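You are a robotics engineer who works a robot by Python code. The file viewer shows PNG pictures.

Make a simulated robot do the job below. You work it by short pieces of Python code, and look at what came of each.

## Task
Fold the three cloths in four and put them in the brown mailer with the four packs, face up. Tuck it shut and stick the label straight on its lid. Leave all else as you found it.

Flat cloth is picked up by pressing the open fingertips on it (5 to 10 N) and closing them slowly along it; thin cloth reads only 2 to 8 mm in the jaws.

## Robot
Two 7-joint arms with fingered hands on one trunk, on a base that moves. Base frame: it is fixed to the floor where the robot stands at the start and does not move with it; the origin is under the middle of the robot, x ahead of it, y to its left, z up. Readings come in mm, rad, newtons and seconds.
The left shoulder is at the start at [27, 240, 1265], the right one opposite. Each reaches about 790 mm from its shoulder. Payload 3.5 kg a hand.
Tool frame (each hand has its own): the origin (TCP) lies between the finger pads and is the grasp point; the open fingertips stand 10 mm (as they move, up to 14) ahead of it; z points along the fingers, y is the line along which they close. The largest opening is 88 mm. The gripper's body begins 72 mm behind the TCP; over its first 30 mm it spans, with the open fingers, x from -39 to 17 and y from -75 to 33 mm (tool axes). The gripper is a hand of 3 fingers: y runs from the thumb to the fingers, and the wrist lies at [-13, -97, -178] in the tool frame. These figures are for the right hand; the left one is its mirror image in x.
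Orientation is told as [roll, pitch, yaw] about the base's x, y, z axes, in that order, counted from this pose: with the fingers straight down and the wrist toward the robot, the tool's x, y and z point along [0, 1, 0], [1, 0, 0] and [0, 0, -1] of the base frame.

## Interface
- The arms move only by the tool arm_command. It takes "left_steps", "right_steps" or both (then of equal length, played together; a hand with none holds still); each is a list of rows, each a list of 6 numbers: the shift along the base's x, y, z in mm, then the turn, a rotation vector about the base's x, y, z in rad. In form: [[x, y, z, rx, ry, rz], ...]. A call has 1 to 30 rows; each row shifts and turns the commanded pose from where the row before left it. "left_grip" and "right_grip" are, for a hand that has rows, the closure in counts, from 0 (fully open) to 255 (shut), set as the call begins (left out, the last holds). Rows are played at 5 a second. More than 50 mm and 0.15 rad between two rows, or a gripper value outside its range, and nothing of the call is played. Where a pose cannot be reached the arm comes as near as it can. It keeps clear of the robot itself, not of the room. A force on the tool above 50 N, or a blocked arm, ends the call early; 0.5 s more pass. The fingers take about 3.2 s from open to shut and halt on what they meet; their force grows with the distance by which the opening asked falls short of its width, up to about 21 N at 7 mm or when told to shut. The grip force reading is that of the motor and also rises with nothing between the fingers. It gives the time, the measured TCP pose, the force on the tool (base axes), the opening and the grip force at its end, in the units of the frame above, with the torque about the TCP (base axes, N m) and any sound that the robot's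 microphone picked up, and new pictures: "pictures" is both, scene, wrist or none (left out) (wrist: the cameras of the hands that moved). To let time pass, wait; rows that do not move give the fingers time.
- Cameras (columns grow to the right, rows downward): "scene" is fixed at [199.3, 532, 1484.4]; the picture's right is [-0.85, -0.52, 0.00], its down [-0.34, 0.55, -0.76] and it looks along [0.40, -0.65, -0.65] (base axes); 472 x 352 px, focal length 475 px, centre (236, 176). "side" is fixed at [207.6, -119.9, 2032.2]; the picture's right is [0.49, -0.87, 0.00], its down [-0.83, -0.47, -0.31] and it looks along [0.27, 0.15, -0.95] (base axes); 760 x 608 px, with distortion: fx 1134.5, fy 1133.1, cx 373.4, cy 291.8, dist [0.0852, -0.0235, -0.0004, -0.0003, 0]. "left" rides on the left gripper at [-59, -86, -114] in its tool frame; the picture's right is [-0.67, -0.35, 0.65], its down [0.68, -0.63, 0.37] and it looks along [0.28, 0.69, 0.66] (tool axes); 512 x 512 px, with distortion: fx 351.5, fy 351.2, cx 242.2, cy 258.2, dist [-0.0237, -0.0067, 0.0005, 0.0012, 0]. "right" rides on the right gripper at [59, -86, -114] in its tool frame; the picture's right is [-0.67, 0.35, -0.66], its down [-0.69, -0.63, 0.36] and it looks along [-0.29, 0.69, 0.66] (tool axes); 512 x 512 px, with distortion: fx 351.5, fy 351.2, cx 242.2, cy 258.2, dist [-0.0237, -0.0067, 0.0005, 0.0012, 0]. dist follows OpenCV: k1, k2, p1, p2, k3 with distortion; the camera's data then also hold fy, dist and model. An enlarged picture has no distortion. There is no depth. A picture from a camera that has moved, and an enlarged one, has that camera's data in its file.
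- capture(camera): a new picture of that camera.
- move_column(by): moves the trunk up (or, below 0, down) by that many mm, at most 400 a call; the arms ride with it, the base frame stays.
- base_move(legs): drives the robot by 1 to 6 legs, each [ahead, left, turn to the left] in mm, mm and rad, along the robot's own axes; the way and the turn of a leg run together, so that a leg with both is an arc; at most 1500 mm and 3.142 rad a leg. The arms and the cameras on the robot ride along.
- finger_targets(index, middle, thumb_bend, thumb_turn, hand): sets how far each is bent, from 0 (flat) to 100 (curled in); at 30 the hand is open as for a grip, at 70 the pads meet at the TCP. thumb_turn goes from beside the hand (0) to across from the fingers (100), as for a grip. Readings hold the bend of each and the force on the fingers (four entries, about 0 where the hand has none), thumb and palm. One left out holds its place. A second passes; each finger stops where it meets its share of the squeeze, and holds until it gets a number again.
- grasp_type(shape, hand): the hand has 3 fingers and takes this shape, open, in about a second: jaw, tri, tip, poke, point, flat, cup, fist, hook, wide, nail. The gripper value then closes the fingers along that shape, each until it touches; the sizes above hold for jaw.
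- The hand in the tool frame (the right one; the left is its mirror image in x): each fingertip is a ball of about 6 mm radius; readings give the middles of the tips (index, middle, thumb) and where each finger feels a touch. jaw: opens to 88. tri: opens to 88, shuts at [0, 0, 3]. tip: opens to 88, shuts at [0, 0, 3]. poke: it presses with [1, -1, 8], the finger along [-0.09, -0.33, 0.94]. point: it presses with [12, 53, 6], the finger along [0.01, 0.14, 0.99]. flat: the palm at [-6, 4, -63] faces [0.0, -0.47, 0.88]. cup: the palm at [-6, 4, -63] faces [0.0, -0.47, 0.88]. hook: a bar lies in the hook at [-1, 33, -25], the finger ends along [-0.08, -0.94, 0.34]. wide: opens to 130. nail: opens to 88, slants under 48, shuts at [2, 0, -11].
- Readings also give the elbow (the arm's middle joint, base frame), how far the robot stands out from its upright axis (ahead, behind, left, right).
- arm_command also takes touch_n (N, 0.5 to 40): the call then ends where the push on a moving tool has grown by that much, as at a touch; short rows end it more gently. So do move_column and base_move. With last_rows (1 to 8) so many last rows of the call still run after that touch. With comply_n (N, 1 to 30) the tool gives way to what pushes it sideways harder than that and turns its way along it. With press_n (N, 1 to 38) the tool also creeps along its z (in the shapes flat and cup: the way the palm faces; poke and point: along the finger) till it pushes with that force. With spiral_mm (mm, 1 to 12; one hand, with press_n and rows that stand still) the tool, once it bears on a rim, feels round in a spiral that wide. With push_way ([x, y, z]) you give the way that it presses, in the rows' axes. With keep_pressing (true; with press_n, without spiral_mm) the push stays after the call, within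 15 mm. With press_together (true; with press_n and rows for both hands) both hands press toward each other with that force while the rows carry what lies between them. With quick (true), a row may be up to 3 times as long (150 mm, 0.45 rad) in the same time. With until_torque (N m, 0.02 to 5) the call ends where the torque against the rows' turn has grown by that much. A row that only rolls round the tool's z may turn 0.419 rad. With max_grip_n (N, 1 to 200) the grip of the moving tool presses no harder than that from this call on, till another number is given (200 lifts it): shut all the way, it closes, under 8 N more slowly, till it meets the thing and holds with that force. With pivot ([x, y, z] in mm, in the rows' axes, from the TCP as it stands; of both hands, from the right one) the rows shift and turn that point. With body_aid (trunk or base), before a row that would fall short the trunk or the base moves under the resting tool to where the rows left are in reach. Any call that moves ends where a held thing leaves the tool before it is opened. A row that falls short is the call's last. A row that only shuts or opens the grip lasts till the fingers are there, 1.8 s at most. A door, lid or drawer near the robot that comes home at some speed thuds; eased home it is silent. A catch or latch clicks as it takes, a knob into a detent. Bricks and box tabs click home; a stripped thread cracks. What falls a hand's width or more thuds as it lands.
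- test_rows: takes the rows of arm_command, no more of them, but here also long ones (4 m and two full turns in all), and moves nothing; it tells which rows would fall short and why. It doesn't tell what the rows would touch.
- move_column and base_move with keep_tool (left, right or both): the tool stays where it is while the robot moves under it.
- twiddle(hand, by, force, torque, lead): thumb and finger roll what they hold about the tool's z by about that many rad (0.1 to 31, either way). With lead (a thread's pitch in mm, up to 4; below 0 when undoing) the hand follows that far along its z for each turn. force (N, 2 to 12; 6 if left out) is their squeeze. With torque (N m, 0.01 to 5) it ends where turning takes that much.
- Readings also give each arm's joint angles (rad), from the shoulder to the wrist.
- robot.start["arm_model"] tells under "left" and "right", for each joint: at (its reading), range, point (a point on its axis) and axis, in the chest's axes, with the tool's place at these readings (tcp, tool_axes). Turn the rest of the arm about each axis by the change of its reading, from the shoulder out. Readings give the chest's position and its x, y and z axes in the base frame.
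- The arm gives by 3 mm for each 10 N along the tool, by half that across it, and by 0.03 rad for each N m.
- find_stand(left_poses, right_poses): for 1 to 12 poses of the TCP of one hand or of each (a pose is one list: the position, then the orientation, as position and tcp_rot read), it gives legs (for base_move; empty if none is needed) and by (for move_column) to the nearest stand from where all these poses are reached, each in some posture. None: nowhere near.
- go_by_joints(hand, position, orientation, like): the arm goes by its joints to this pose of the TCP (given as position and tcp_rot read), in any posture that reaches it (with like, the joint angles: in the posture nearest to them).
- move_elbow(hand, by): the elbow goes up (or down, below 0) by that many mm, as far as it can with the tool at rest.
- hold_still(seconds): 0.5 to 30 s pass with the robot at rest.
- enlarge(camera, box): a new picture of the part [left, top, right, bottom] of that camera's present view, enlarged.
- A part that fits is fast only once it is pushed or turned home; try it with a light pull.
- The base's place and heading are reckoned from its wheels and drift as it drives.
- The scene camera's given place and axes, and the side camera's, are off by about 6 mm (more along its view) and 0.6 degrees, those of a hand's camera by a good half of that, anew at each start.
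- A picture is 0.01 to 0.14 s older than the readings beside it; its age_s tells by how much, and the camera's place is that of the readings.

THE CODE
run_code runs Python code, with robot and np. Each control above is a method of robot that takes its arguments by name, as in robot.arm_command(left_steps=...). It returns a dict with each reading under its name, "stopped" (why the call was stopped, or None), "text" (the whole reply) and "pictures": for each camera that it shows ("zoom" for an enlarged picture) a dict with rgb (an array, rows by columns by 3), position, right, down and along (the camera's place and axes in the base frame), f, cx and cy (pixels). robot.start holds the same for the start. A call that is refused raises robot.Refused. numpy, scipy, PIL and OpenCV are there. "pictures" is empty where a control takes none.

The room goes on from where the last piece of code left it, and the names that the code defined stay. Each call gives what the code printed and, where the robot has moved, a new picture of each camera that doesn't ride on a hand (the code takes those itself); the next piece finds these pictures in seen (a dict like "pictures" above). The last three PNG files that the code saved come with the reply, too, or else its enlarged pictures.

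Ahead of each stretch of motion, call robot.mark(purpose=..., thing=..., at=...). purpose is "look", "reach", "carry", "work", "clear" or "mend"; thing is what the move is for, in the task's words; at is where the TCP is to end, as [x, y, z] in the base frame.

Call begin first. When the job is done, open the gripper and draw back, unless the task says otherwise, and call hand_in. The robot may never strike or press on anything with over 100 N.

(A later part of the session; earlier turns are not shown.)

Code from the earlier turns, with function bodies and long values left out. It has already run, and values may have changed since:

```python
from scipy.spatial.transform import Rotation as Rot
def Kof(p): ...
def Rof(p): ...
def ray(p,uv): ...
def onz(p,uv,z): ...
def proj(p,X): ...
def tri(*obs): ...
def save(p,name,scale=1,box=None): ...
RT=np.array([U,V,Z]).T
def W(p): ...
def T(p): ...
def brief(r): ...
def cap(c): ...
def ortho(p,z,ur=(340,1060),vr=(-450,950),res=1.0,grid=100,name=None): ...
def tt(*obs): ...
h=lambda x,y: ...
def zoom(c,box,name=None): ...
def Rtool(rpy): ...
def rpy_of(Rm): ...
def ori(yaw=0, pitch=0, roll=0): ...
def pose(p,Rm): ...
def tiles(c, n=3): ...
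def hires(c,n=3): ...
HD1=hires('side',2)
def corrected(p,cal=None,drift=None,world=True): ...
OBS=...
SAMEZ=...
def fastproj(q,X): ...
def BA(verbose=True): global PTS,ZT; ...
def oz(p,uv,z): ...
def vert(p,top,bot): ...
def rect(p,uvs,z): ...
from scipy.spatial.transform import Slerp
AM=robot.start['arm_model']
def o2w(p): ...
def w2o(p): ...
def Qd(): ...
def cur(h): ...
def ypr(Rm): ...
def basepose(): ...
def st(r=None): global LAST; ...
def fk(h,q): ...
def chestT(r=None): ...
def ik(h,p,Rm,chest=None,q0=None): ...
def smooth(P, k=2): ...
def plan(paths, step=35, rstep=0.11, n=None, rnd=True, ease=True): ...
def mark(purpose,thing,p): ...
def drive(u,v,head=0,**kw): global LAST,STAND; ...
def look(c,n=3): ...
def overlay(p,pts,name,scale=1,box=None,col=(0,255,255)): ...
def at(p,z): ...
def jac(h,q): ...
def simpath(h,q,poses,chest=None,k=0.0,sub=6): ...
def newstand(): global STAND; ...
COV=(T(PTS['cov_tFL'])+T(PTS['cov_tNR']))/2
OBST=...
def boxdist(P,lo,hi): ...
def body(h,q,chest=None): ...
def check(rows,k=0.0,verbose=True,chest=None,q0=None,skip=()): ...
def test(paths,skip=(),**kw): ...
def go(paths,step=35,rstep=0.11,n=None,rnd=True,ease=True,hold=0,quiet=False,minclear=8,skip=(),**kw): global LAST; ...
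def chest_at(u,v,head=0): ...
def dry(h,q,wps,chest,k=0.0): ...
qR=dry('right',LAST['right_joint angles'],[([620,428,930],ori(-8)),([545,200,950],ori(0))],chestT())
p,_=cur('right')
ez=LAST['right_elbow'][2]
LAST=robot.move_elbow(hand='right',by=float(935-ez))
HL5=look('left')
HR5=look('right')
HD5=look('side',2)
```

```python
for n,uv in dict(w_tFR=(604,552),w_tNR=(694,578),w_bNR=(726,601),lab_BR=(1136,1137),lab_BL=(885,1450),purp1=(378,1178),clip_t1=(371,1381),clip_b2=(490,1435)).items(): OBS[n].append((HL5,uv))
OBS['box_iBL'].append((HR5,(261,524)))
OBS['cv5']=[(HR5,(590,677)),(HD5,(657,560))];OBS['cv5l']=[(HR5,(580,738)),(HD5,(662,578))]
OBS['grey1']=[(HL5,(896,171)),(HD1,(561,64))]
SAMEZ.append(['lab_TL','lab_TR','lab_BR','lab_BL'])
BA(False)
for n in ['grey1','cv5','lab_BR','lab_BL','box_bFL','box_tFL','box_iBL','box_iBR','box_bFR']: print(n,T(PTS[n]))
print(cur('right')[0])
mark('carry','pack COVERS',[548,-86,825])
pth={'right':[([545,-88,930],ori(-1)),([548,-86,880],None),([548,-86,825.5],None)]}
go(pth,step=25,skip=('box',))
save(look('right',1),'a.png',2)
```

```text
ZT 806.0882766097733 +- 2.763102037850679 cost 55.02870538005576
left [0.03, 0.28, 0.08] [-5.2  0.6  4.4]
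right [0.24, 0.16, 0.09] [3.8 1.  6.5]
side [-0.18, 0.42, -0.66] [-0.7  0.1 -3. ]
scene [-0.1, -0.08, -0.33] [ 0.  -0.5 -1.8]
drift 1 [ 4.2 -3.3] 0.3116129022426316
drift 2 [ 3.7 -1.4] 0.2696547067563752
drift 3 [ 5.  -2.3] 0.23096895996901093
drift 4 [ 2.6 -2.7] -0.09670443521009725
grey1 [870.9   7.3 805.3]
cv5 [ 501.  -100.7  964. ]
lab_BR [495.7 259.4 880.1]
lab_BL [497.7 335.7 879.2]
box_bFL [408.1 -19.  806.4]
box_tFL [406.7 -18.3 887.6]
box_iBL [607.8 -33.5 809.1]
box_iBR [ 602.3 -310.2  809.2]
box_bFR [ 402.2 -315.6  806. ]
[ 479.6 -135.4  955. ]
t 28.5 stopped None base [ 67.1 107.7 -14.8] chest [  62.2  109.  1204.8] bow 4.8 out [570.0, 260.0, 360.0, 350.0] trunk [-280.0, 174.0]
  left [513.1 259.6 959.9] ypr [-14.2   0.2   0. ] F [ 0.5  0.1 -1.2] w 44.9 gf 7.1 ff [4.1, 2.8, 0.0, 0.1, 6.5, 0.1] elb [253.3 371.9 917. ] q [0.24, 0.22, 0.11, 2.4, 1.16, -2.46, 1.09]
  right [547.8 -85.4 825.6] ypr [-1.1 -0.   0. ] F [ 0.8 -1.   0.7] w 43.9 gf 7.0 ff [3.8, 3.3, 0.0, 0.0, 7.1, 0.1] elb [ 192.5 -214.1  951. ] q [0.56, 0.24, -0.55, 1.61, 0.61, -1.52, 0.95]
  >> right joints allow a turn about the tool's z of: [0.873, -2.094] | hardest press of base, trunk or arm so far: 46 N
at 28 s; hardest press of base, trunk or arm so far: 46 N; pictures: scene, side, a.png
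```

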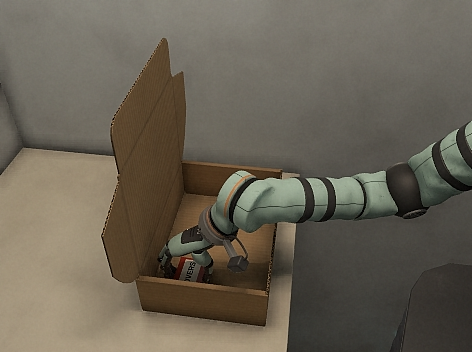

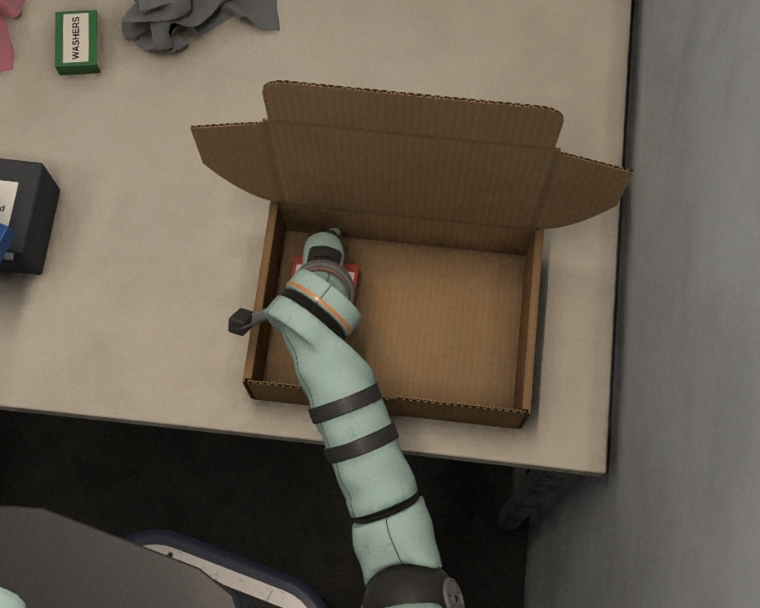

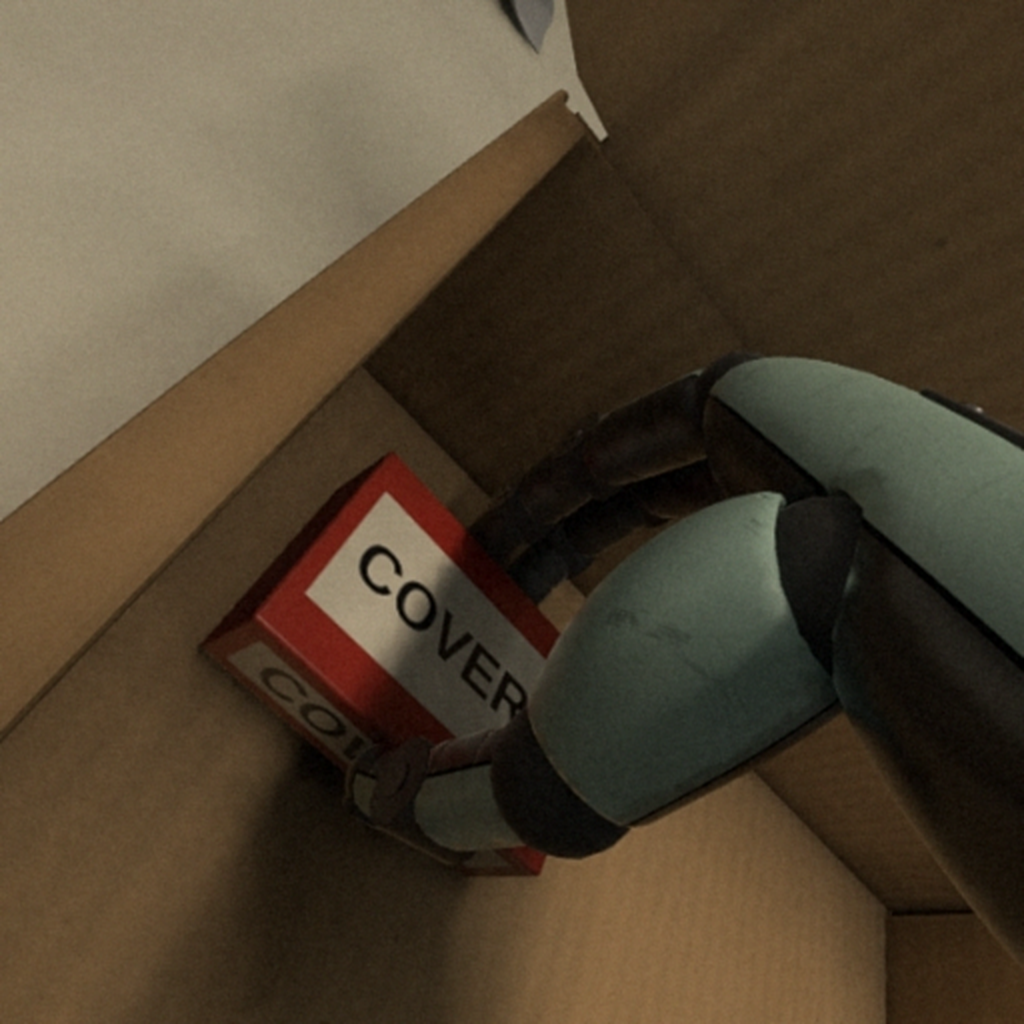

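```python
mark('clear','pack COVERS',[500,-220,955])
p,_=cur('right')
go({'right':[(p+[0,0,-1],None)]},n=1,hold=2,right_grip=85,skip=('box',),quiet=True)
go({'right':[(at(p,900),None),([530,-130,950],None),([505,-235,955],ori(0))]},skip=('box',))
mark('carry','pack SCREWS',[470,-95,828])
pth={'left':[([490,60,960],ori(-70)),([470,-95,935],ori(-91)),([470,-95,885],None),([470,-95,829],None)]}
test(pth,step=30)
```

```text
t 32.4 stopped None base [ 67.1 107.7 -14.8] chest [  62.   108.5 1204.6] bow 4.8 out [580.0, 260.0, 360.0, 430.0] trunk [-280.0, 174.0]
  left [513.1 259.2 960. ] ypr [-14.2   0.2   0. ] F [ 0.7  0.3 -1.1] w 44.9 gf 7.2 ff [4.1, 2.1, 0.0, 0.0, 5.8, 0.0] elb [254.2 371.5 917. ] q [0.24, 0.22, 0.11, 2.4, 1.16, -2.46, 1.09]
  right [ 505.  -234.6  954.5] ypr [ 0.1 -0.2 -0.1] F [ 0.9  0.  -1.1] w 58.4 gf 0.0 ff [0.1, 0.0, 0.1, 0.1, 0.0, 0.0] elb [ 171.2 -290.   976. ] q [0.54, 0.48, -0.12, 1.93, 1.16, -1.96, 0.84]
  >> right joints allow a turn about the tool's z of: [1.745, -2.443] | hardest press of base, trunk or arm so far: 46 N
19 rows: every row is in reach
  chk left {'box': (6, 'palm')} elbow end [308.6 223.4 956.5] err 0.0 limits {4: np.float64(0.12)}
at 32 s; hardest press of base, trunk or arm so far: 46 N; pictures: scene, side
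```

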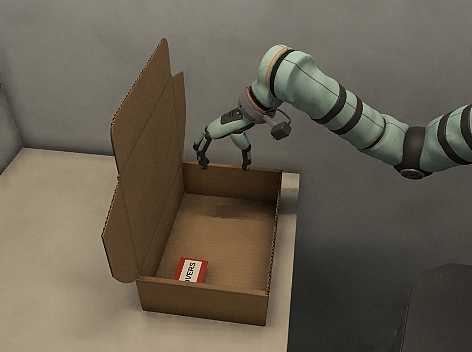

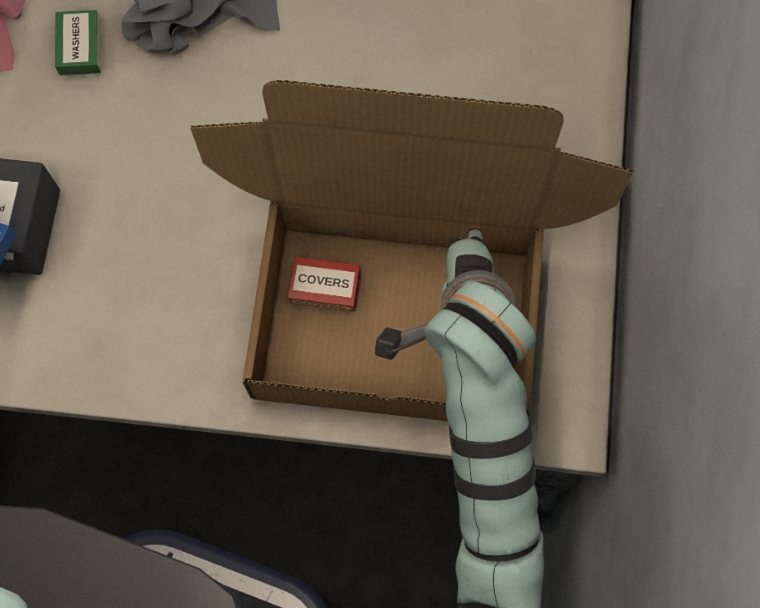

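```python
go(pth,step=30,skip=('box',))
save(look('left',1),'a.png',2)
```

```text
t 36.7 stopped None base [ 67.1 107.7 -14.8] chest [  62.3  107.3 1204.7] bow 4.8 out [580.0, 260.0, 310.0, 430.0] trunk [-280.0, 174.0]
  left [469.5 -95.5 828.7] ypr [-91.    0.2  -0. ] F [ 0.6 -0.1  0.9] w 44.9 gf 7.1 ff [4.0, 2.8, 0.0, 0.0, 6.4, 0.0] elb [ 387.6  274.7 1000. ] q [0.85, 0.2, -0.89, 1.39, 1.26, -1.24, 0.02]
  right [ 504.5 -235.3  954.4] ypr [ 0.1 -0.1 -0.1] F [-0.5 -1.4 -1.6] w 58.4 gf 0.1 ff [0.0, 0.0, 0.0, 0.0, 0.0, 0.0] elb [ 170.3 -289.6  976. ] q [0.54, 0.48, -0.12, 1.93, 1.16, -1.97, 0.84]
  >> left joints allow a turn about the tool's z of: [1.047, -1.222] | hardest press of base, trunk or arm so far: 46 N
at 37 s; hardest press of base, trunk or arm so far: 46 N; pictures: scene, side, a.png
```

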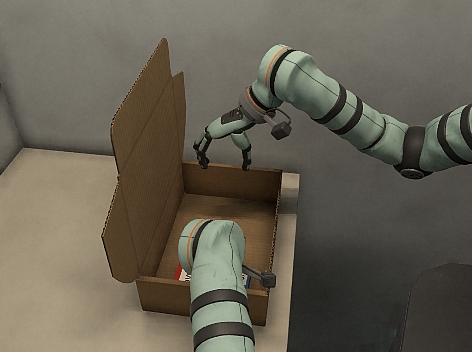

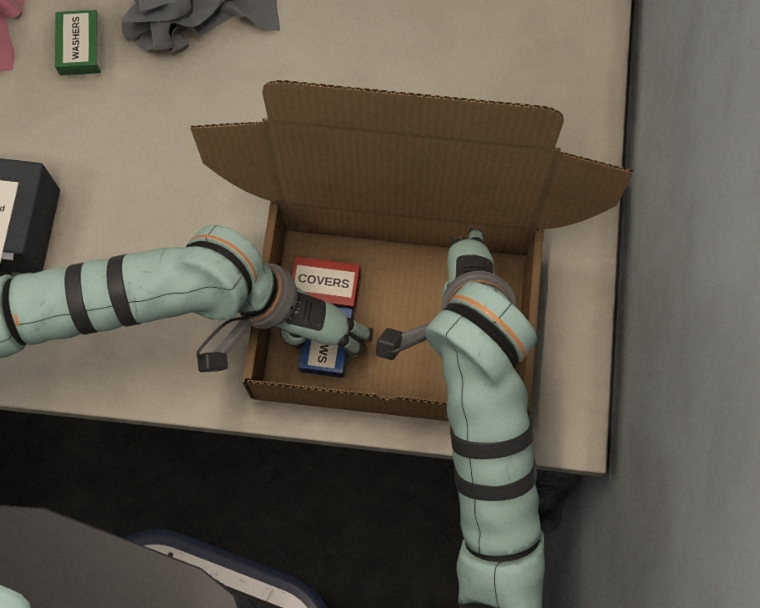

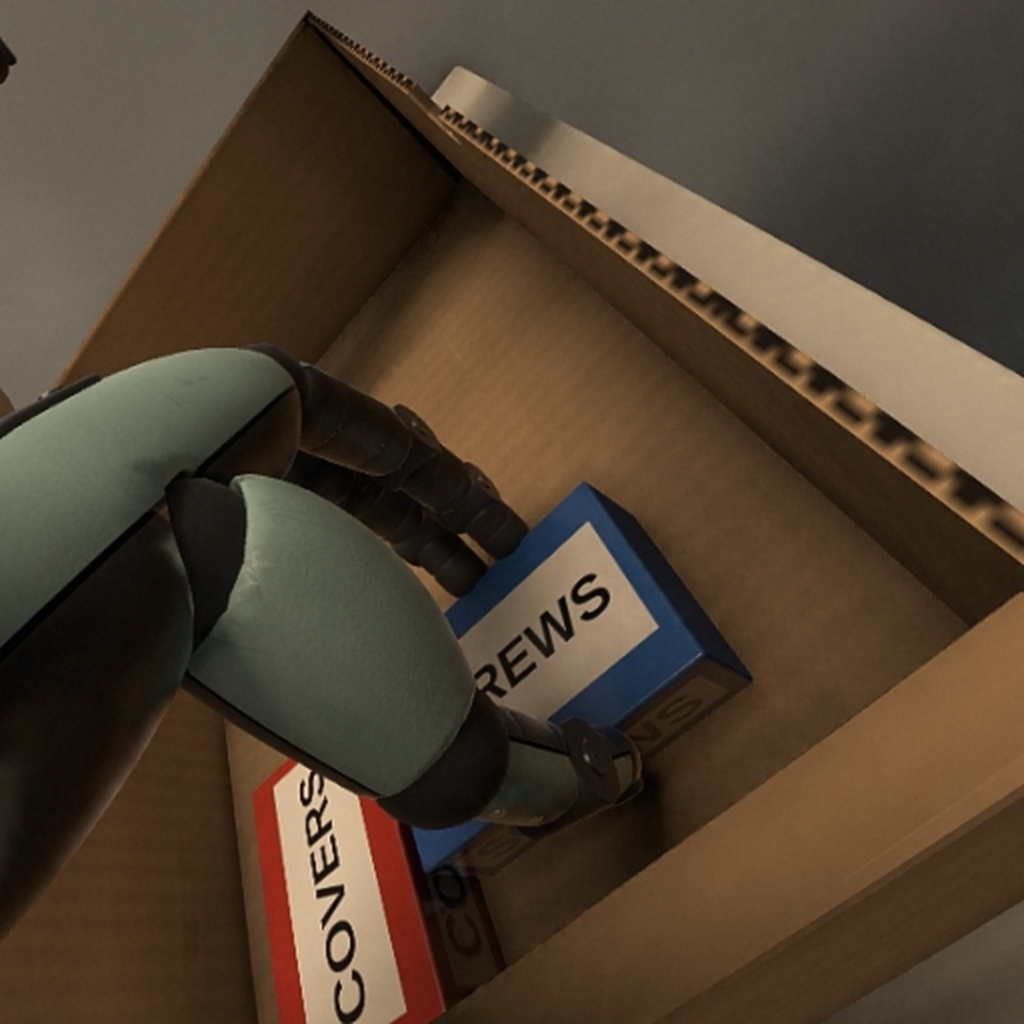

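```python
mark('clear','pack SCREWS',[540,200,950])
p,_=cur('left')
go({'left':[(p+[0,0,-1],None)]},n=1,hold=2,left_grip=85,skip=('box',),quiet=True)
go({'left':[(at(p,910),None),([480,-50,955],None),([560,200,955],ori(0))]},skip=('box',))
HS6=look('scene',3);save(HS6,'a.png');HD6=look('side',2);save(HD6,'b.png');HL6=look('left');save(HL6,'c.png')
```

```text
Traceback (most recent call last):
  File "code29", line 5, in <module>
    go({'left':[(at(p,910),None),([480,-50,955],None),([560,200,955],ori(0))]},skip=('box',))
    ~~^^^^^^^^^^^^^^^^^^^^^^^^^^^^^^^^^^^^^^^^^^^^^^^^^^^^^^^^^^^^^^^^^^^^^^^^^^^^^^^^^^^^^^^
  File "code22", line 54, in go
    LAST=robot.arm_command(**{k:v[i:i+30] for k,v in rows.items()},**kw)
Refused: row 7 steps farther than a row can; nothing moved
at 38 s; hardest press of base, trunk or arm so far: 46 N; pictures: scene, side
```

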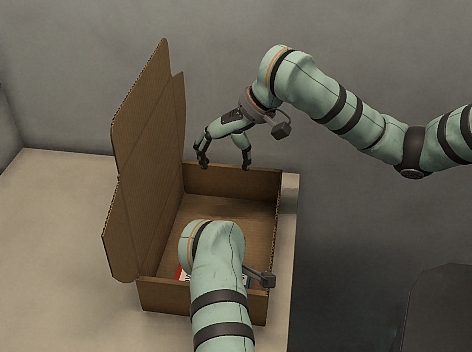

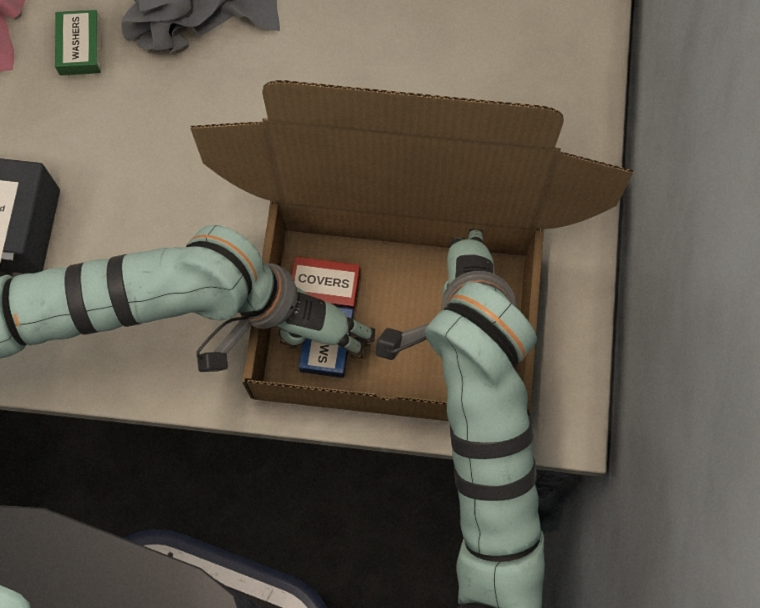

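```python
def plan(paths,step=35,rstep=0.11,n=None,rnd=True,ease=True):
    dense={};need=1
    for h,wp in paths.items():
        p0,R0_=cur(h);Ps=[p0];Rs=[R0_]
        for p,Rm in wp:
            Ps.append(np.array(p,float) if p is not None else Ps[-1]);Rs.append(Rm if Rm is not None else Rs[-1])
        A=np.c_[np.array(Ps),np.arange(len(Ps))]
        if rnd and len(A)>2: A=smooth(A)
        tt_=np.linspace(0,len(A)-1,(len(A)-1)*12+1);A=np.array([np.interp(tt_,np.arange(len(A)),A[:,i]) for i in range(4)]).T
        sl=Slerp(np.arange(len(Rs)),Rot.from_matrix(np.array(Rs)));RR=sl(np.clip(A[:,3],0,len(Rs)-1))
        ds=np.maximum(np.linalg.norm(np.diff(A[:,:3],axis=0),axis=1)/step,(RR[1:]*RR[:-1].inv()).magnitude()/rstep)+1e-7
        S=np.r_[0,np.cumsum(ds)];dense[h]=(A,S,sl,len(Rs)-1);need=max(need,S[-1])
    N=n or int(np.ceil(need+(1 if ease and need>2.9 else 0)))
    w=np.ones(N)
    if ease and N>3: w[0]=w[-1]=0.5
    fr=np.r_[0,np.cumsum(w)]/w.sum()
    out={}
    for h,(A,S,sl,m) in dense.items():
        B=np.array([np.interp(fr*S[-1],S,A[:,i]) for i in range(4)]).T
        RR=sl(np.clip(B[:,3],0,m));Qi=Qd().T
        dp=np.diff(B[:,:3],axis=0)@RT.T@Qi.T;dr=(RR[1:]*RR[:-1].inv()).as_rotvec()@Qi.T
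        out[h+'_steps']=np.round(np.c_[dp,dr],4).tolist()
    return out
p,_=cur('left')
go({'left':[(at(p,910),None),([480,-50,955],None),([560,200,955],ori(0))]},skip=('box',),step=42,rstep=.13)
HS6=look('scene',3);save(HS6,'a.png');HD6=look('side',2);save(HD6,'b.png');HL6=look('left');save(HL6,'c.png')
```

```text
t 43.0 stopped None base [ 67.1 107.8 -14.8] chest [  62.4  108.6 1204.6] bow 4.8 out [580.0, 260.0, 510.0, 430.0] trunk [-280.0, 174.0]
  left [559.5 199.4 955.9] ypr [-0.1 -0.   0.1] F [-0.4 -0.   0.5] w 60.1 gf 0.2 ff [0.0, 0.1, 0.1, 0.0, 0.0, 0.0] elb [ 385.5  478.8 1055. ] q [0.67, 0.88, -0.62, 2.2, 1.24, -2.14, 1.97]
  right [ 505.  -234.3  954.5] ypr [ 0.1 -0.2 -0.2] F [ 1.4 -1.  -2.3] w 58.4 gf 0.1 ff [0.1, 0.0, 0.0, 0.0, 0.0, 0.1] elb [ 171.2 -290.   976. ] q [0.54, 0.48, -0.12, 1.93, 1.16, -1.97, 0.84]
  >> left joints allow a turn about the tool's z of: [3.142, -0.349] | hardest press of base, trunk or arm so far: 46 N
at 43 s; hardest press of base, trunk or arm so far: 46 N; pictures: scene, side, a.png, b.png, c.png
```

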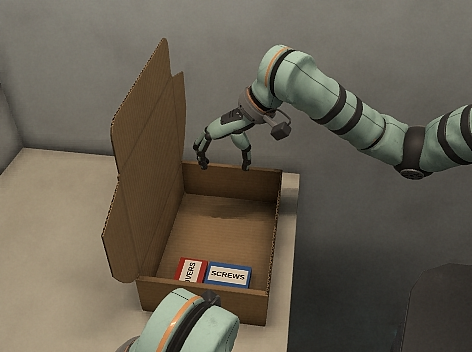

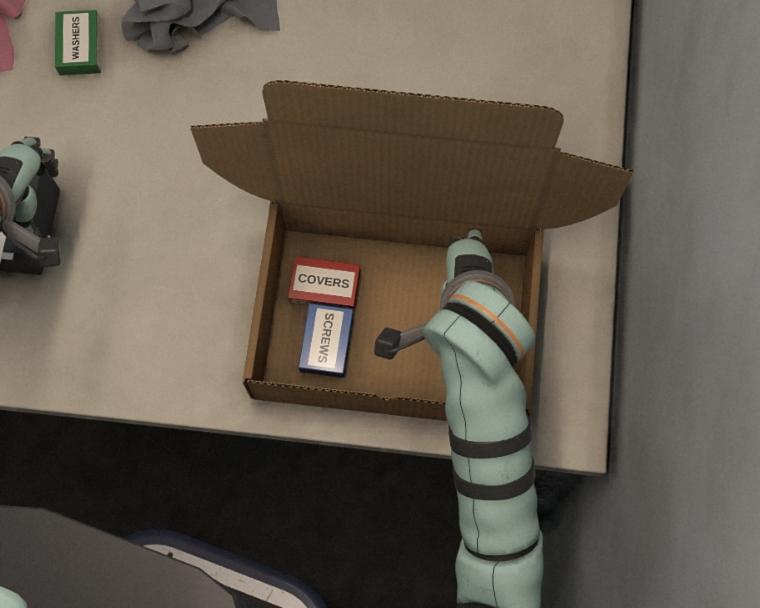

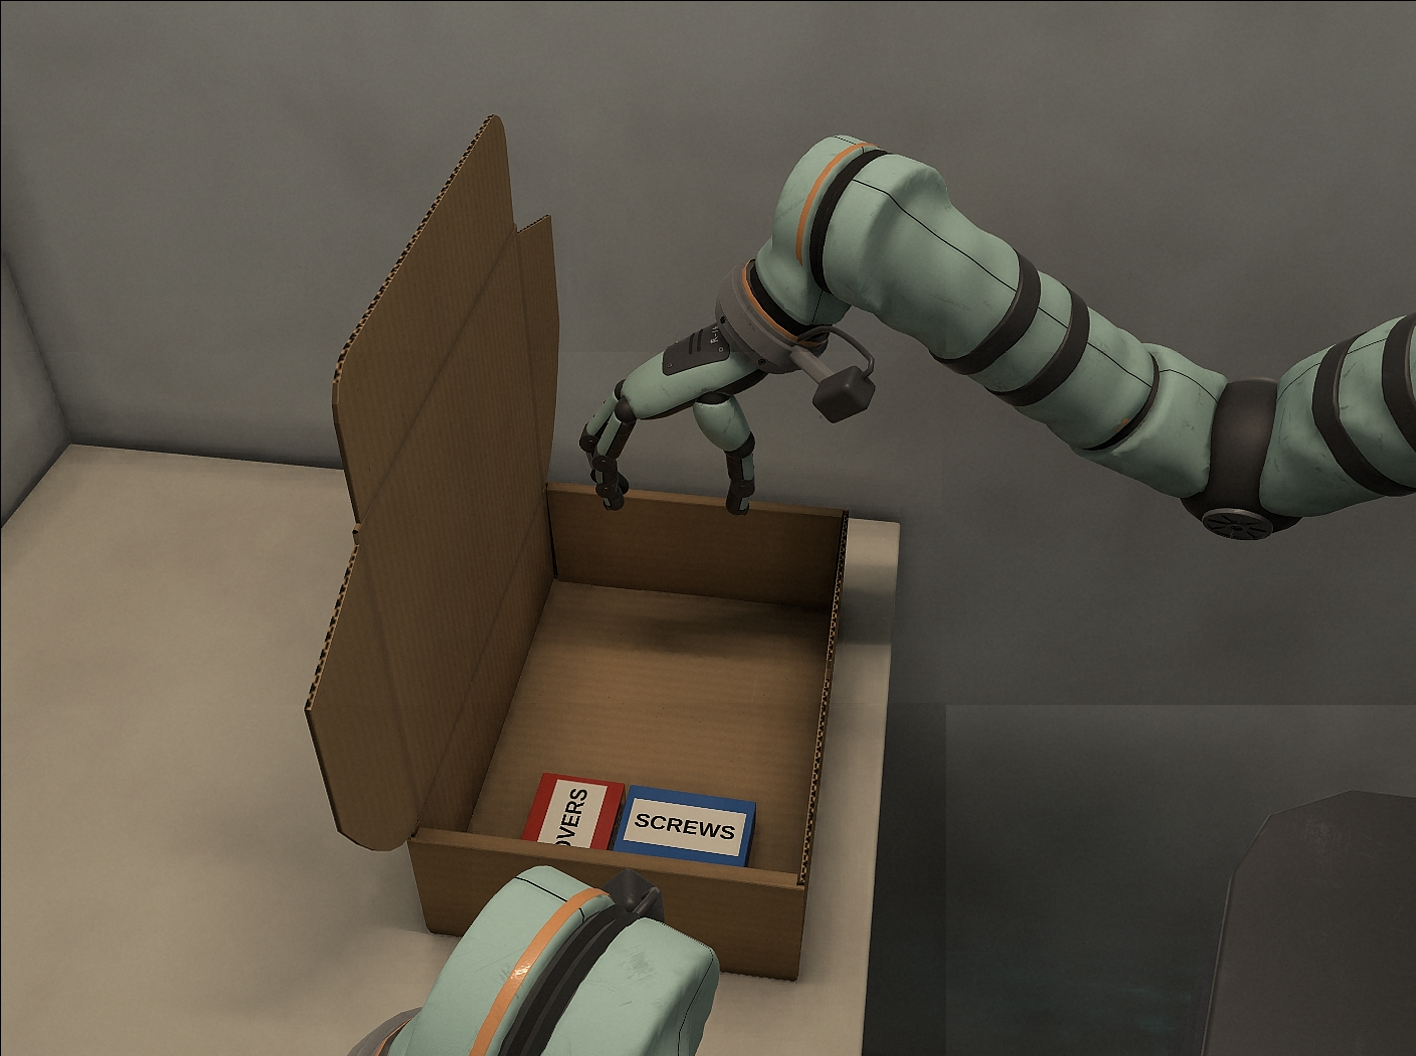

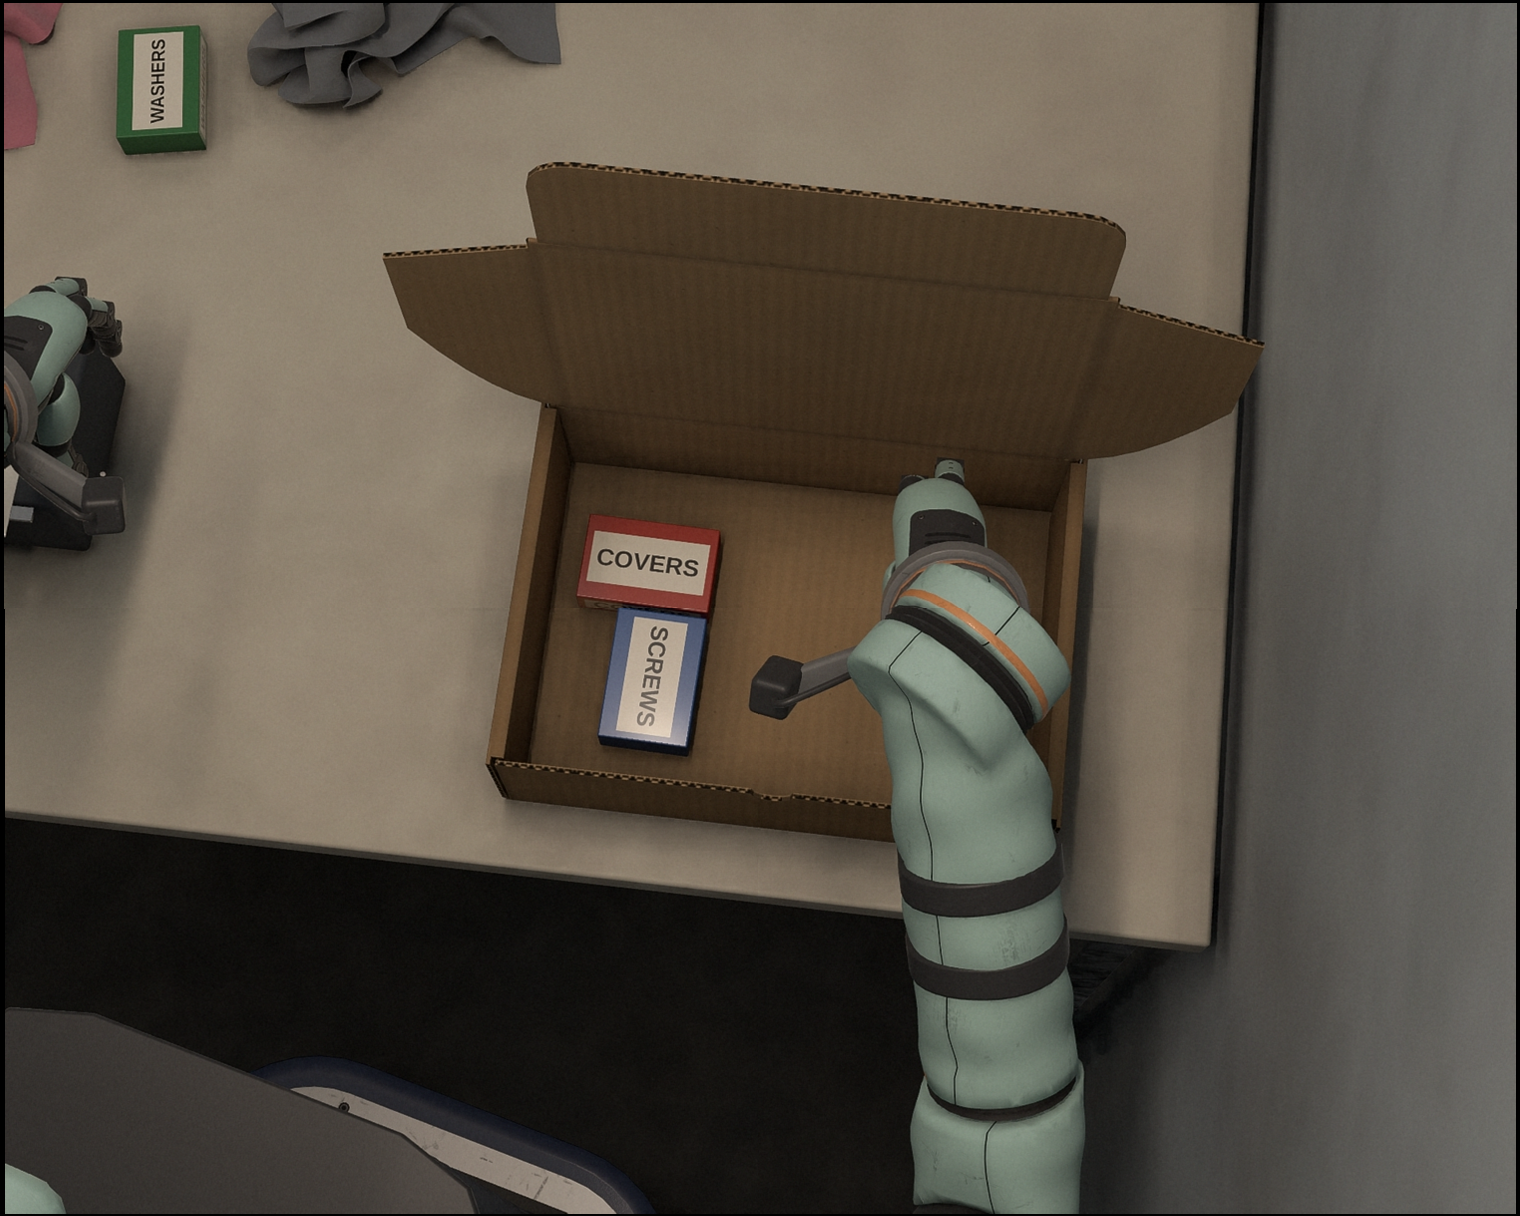

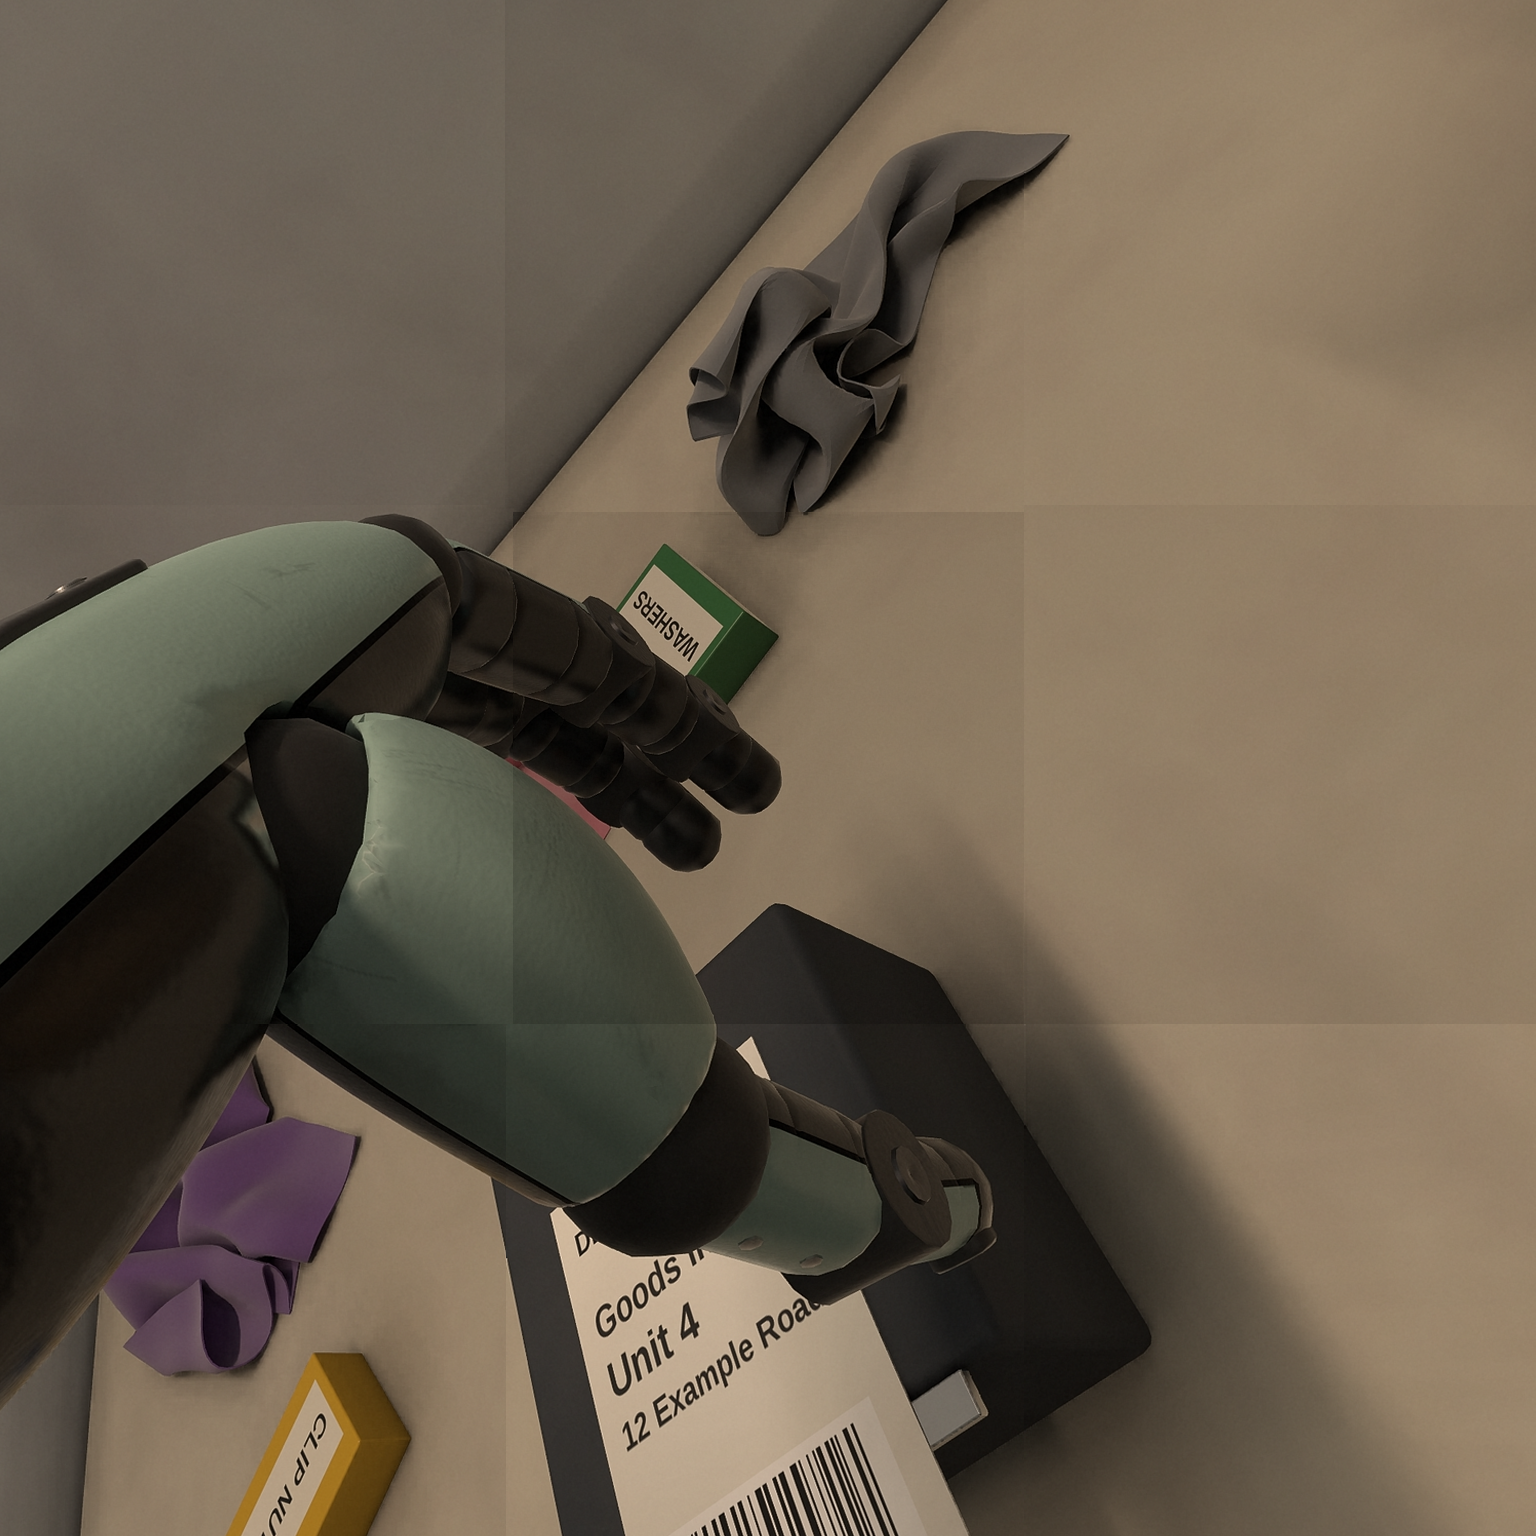

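```python
cS=corrected(HS6);cD=corrected(HD6)
def relbase(P):
    bu,bv,bh=basepose();return Rot.from_euler('z',-np.radians(bh)).apply(np.array(P)-[bu,bv,0])
for a,b in [((1234,873),(403,1134)),((1268,815),(468,1187))]:
    X,e=tri((cS,a),(cD,b));print(T(X),relbase(T(X)),e)
z=T(tri((cS,(1234,873)),(cD,(403,1134)))[0])[2]
for uv in [(97,1014),(8,1007)]: print(relbase(oz(cD,uv,z)))
for zz in [200,300,400]: print([relbase(oz(cD,uv,zz)).round() for uv in [(330,1057),(590,1150)]])
for n,uv in dict(grey1=(1070,135),w_tFR=(665,544),w_bNR=(779,636),lab_TR=(752,1037),lab_TL=(551,1214),purp1=(361,1137),clip_t1=(315,1353),clip_b2=(411,1439),bar_FR=(966,1371)).items(): OBS[n].append((HL6,uv))
OBS['cv6']=[(HS6,(543,773)),(HD6,(721,531))];OBS['sc6']=[(HS6,(756,802)),(HD6,(690,746))]
BA(False)
for n in ['cv6','sc6','grey1']: print(n,T(PTS[n]))
```

```text
[212.7 -11.5 946.1] [171.3 -78.1 946.1] [0.5, 0.5]
[192.2 -45.6 948. ] [ 160.2 -116.3  948. ] [0.0, 0.0]
[172.4  80.9 946.1]
[160.6 122.4 946.1]
[array([223., 133., 200.]), array([228., -89., 200.])]
[array([219., 110., 300.]), array([223., -99., 300.])]
[array([215.,  88., 400.]), array([ 219., -109.,  400.])]
ZT 805.1726077305228 +- 2.785845804852387 cost 65.80904685123137
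left [-0.13, 0.29, 0.02] [-4.9  0.6  4.5]
right [0.26, 0.08, -0.03] [4.2 2.1 6.9]
side [-0.26, 0.32, -0.74] [-1.5  1.8 -5.1]
scene [-0.14, -0.12, -0.44] [-0.4 -0.4 -1.8]
drift 1 [ 3.9 -2.8] 0.36332067997255457
drift 2 [ 3.8 -0.7] 0.2953869688907568
drift 3 [ 5.7 -0.7] 0.2660458783500391
drift 4 [ 2.8 -2.8] -0.016715434538727463
cv6 [ 568.  -124.6  827.5]
sc6 [ 441.1 -119.9  826.8]
grey1 [872.5   5.4 805. ]
at 43 s; hardest press of base, trunk or arm so far: 46 N; pictures: none, as the robot has not moved
```

```python
mark('reach','packs CLIP NUTS and WASHERS',[637,545,821])
LAST=robot.move_elbow(hand='left',by=-110)
LAST=robot.move_column(by=-70,keep_tool='both');st()
HS7=look('scene',3);save(HS7,'a.png');HD7=look('side',2);save(HD7,'b.png')
```

```text
t 47.0 stopped None base [ 67.2 107.5 -14.8] chest [  80.9  102.4 1144.6] bow 8.4 out [580.0, 260.0, 310.0, 440.0] trunk [-222.0, 233.0]
  left [559.6 199.2 956.1] ypr [-0.  -0.   0.1] F [ 1.   0.  -0.4] w 60.1 gf 0.1 ff [0.0, 0.0, 0.0, 0.0, 0.1, 0.0] elb [315.1 219.3 888. ] q [0.64, -0.17, 0.15, 2.3, 0.86, -2.86, 1.27]
  right [ 505.8 -234.9  954.6] ypr [ 0.1 -0.1 -0.1] F [ 0.2  0.2 -2. ] w 58.4 gf 0.1 ff [0.1, 0.0, 0.0, 0.0, 0.0, 0.0] elb [ 208.1 -314.6  939. ] q [0.69, 0.56, -0.08, 2.05, 1.42, -2.24, 1.1]
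  >> left hand out of reach, approached as far as the arm can: row 1 | hardest press of base, trunk or arm so far: 46 N
at 47 s; hardest press of base, trunk or arm so far: 46 N; pictures: scene, side, a.png, b.png
```

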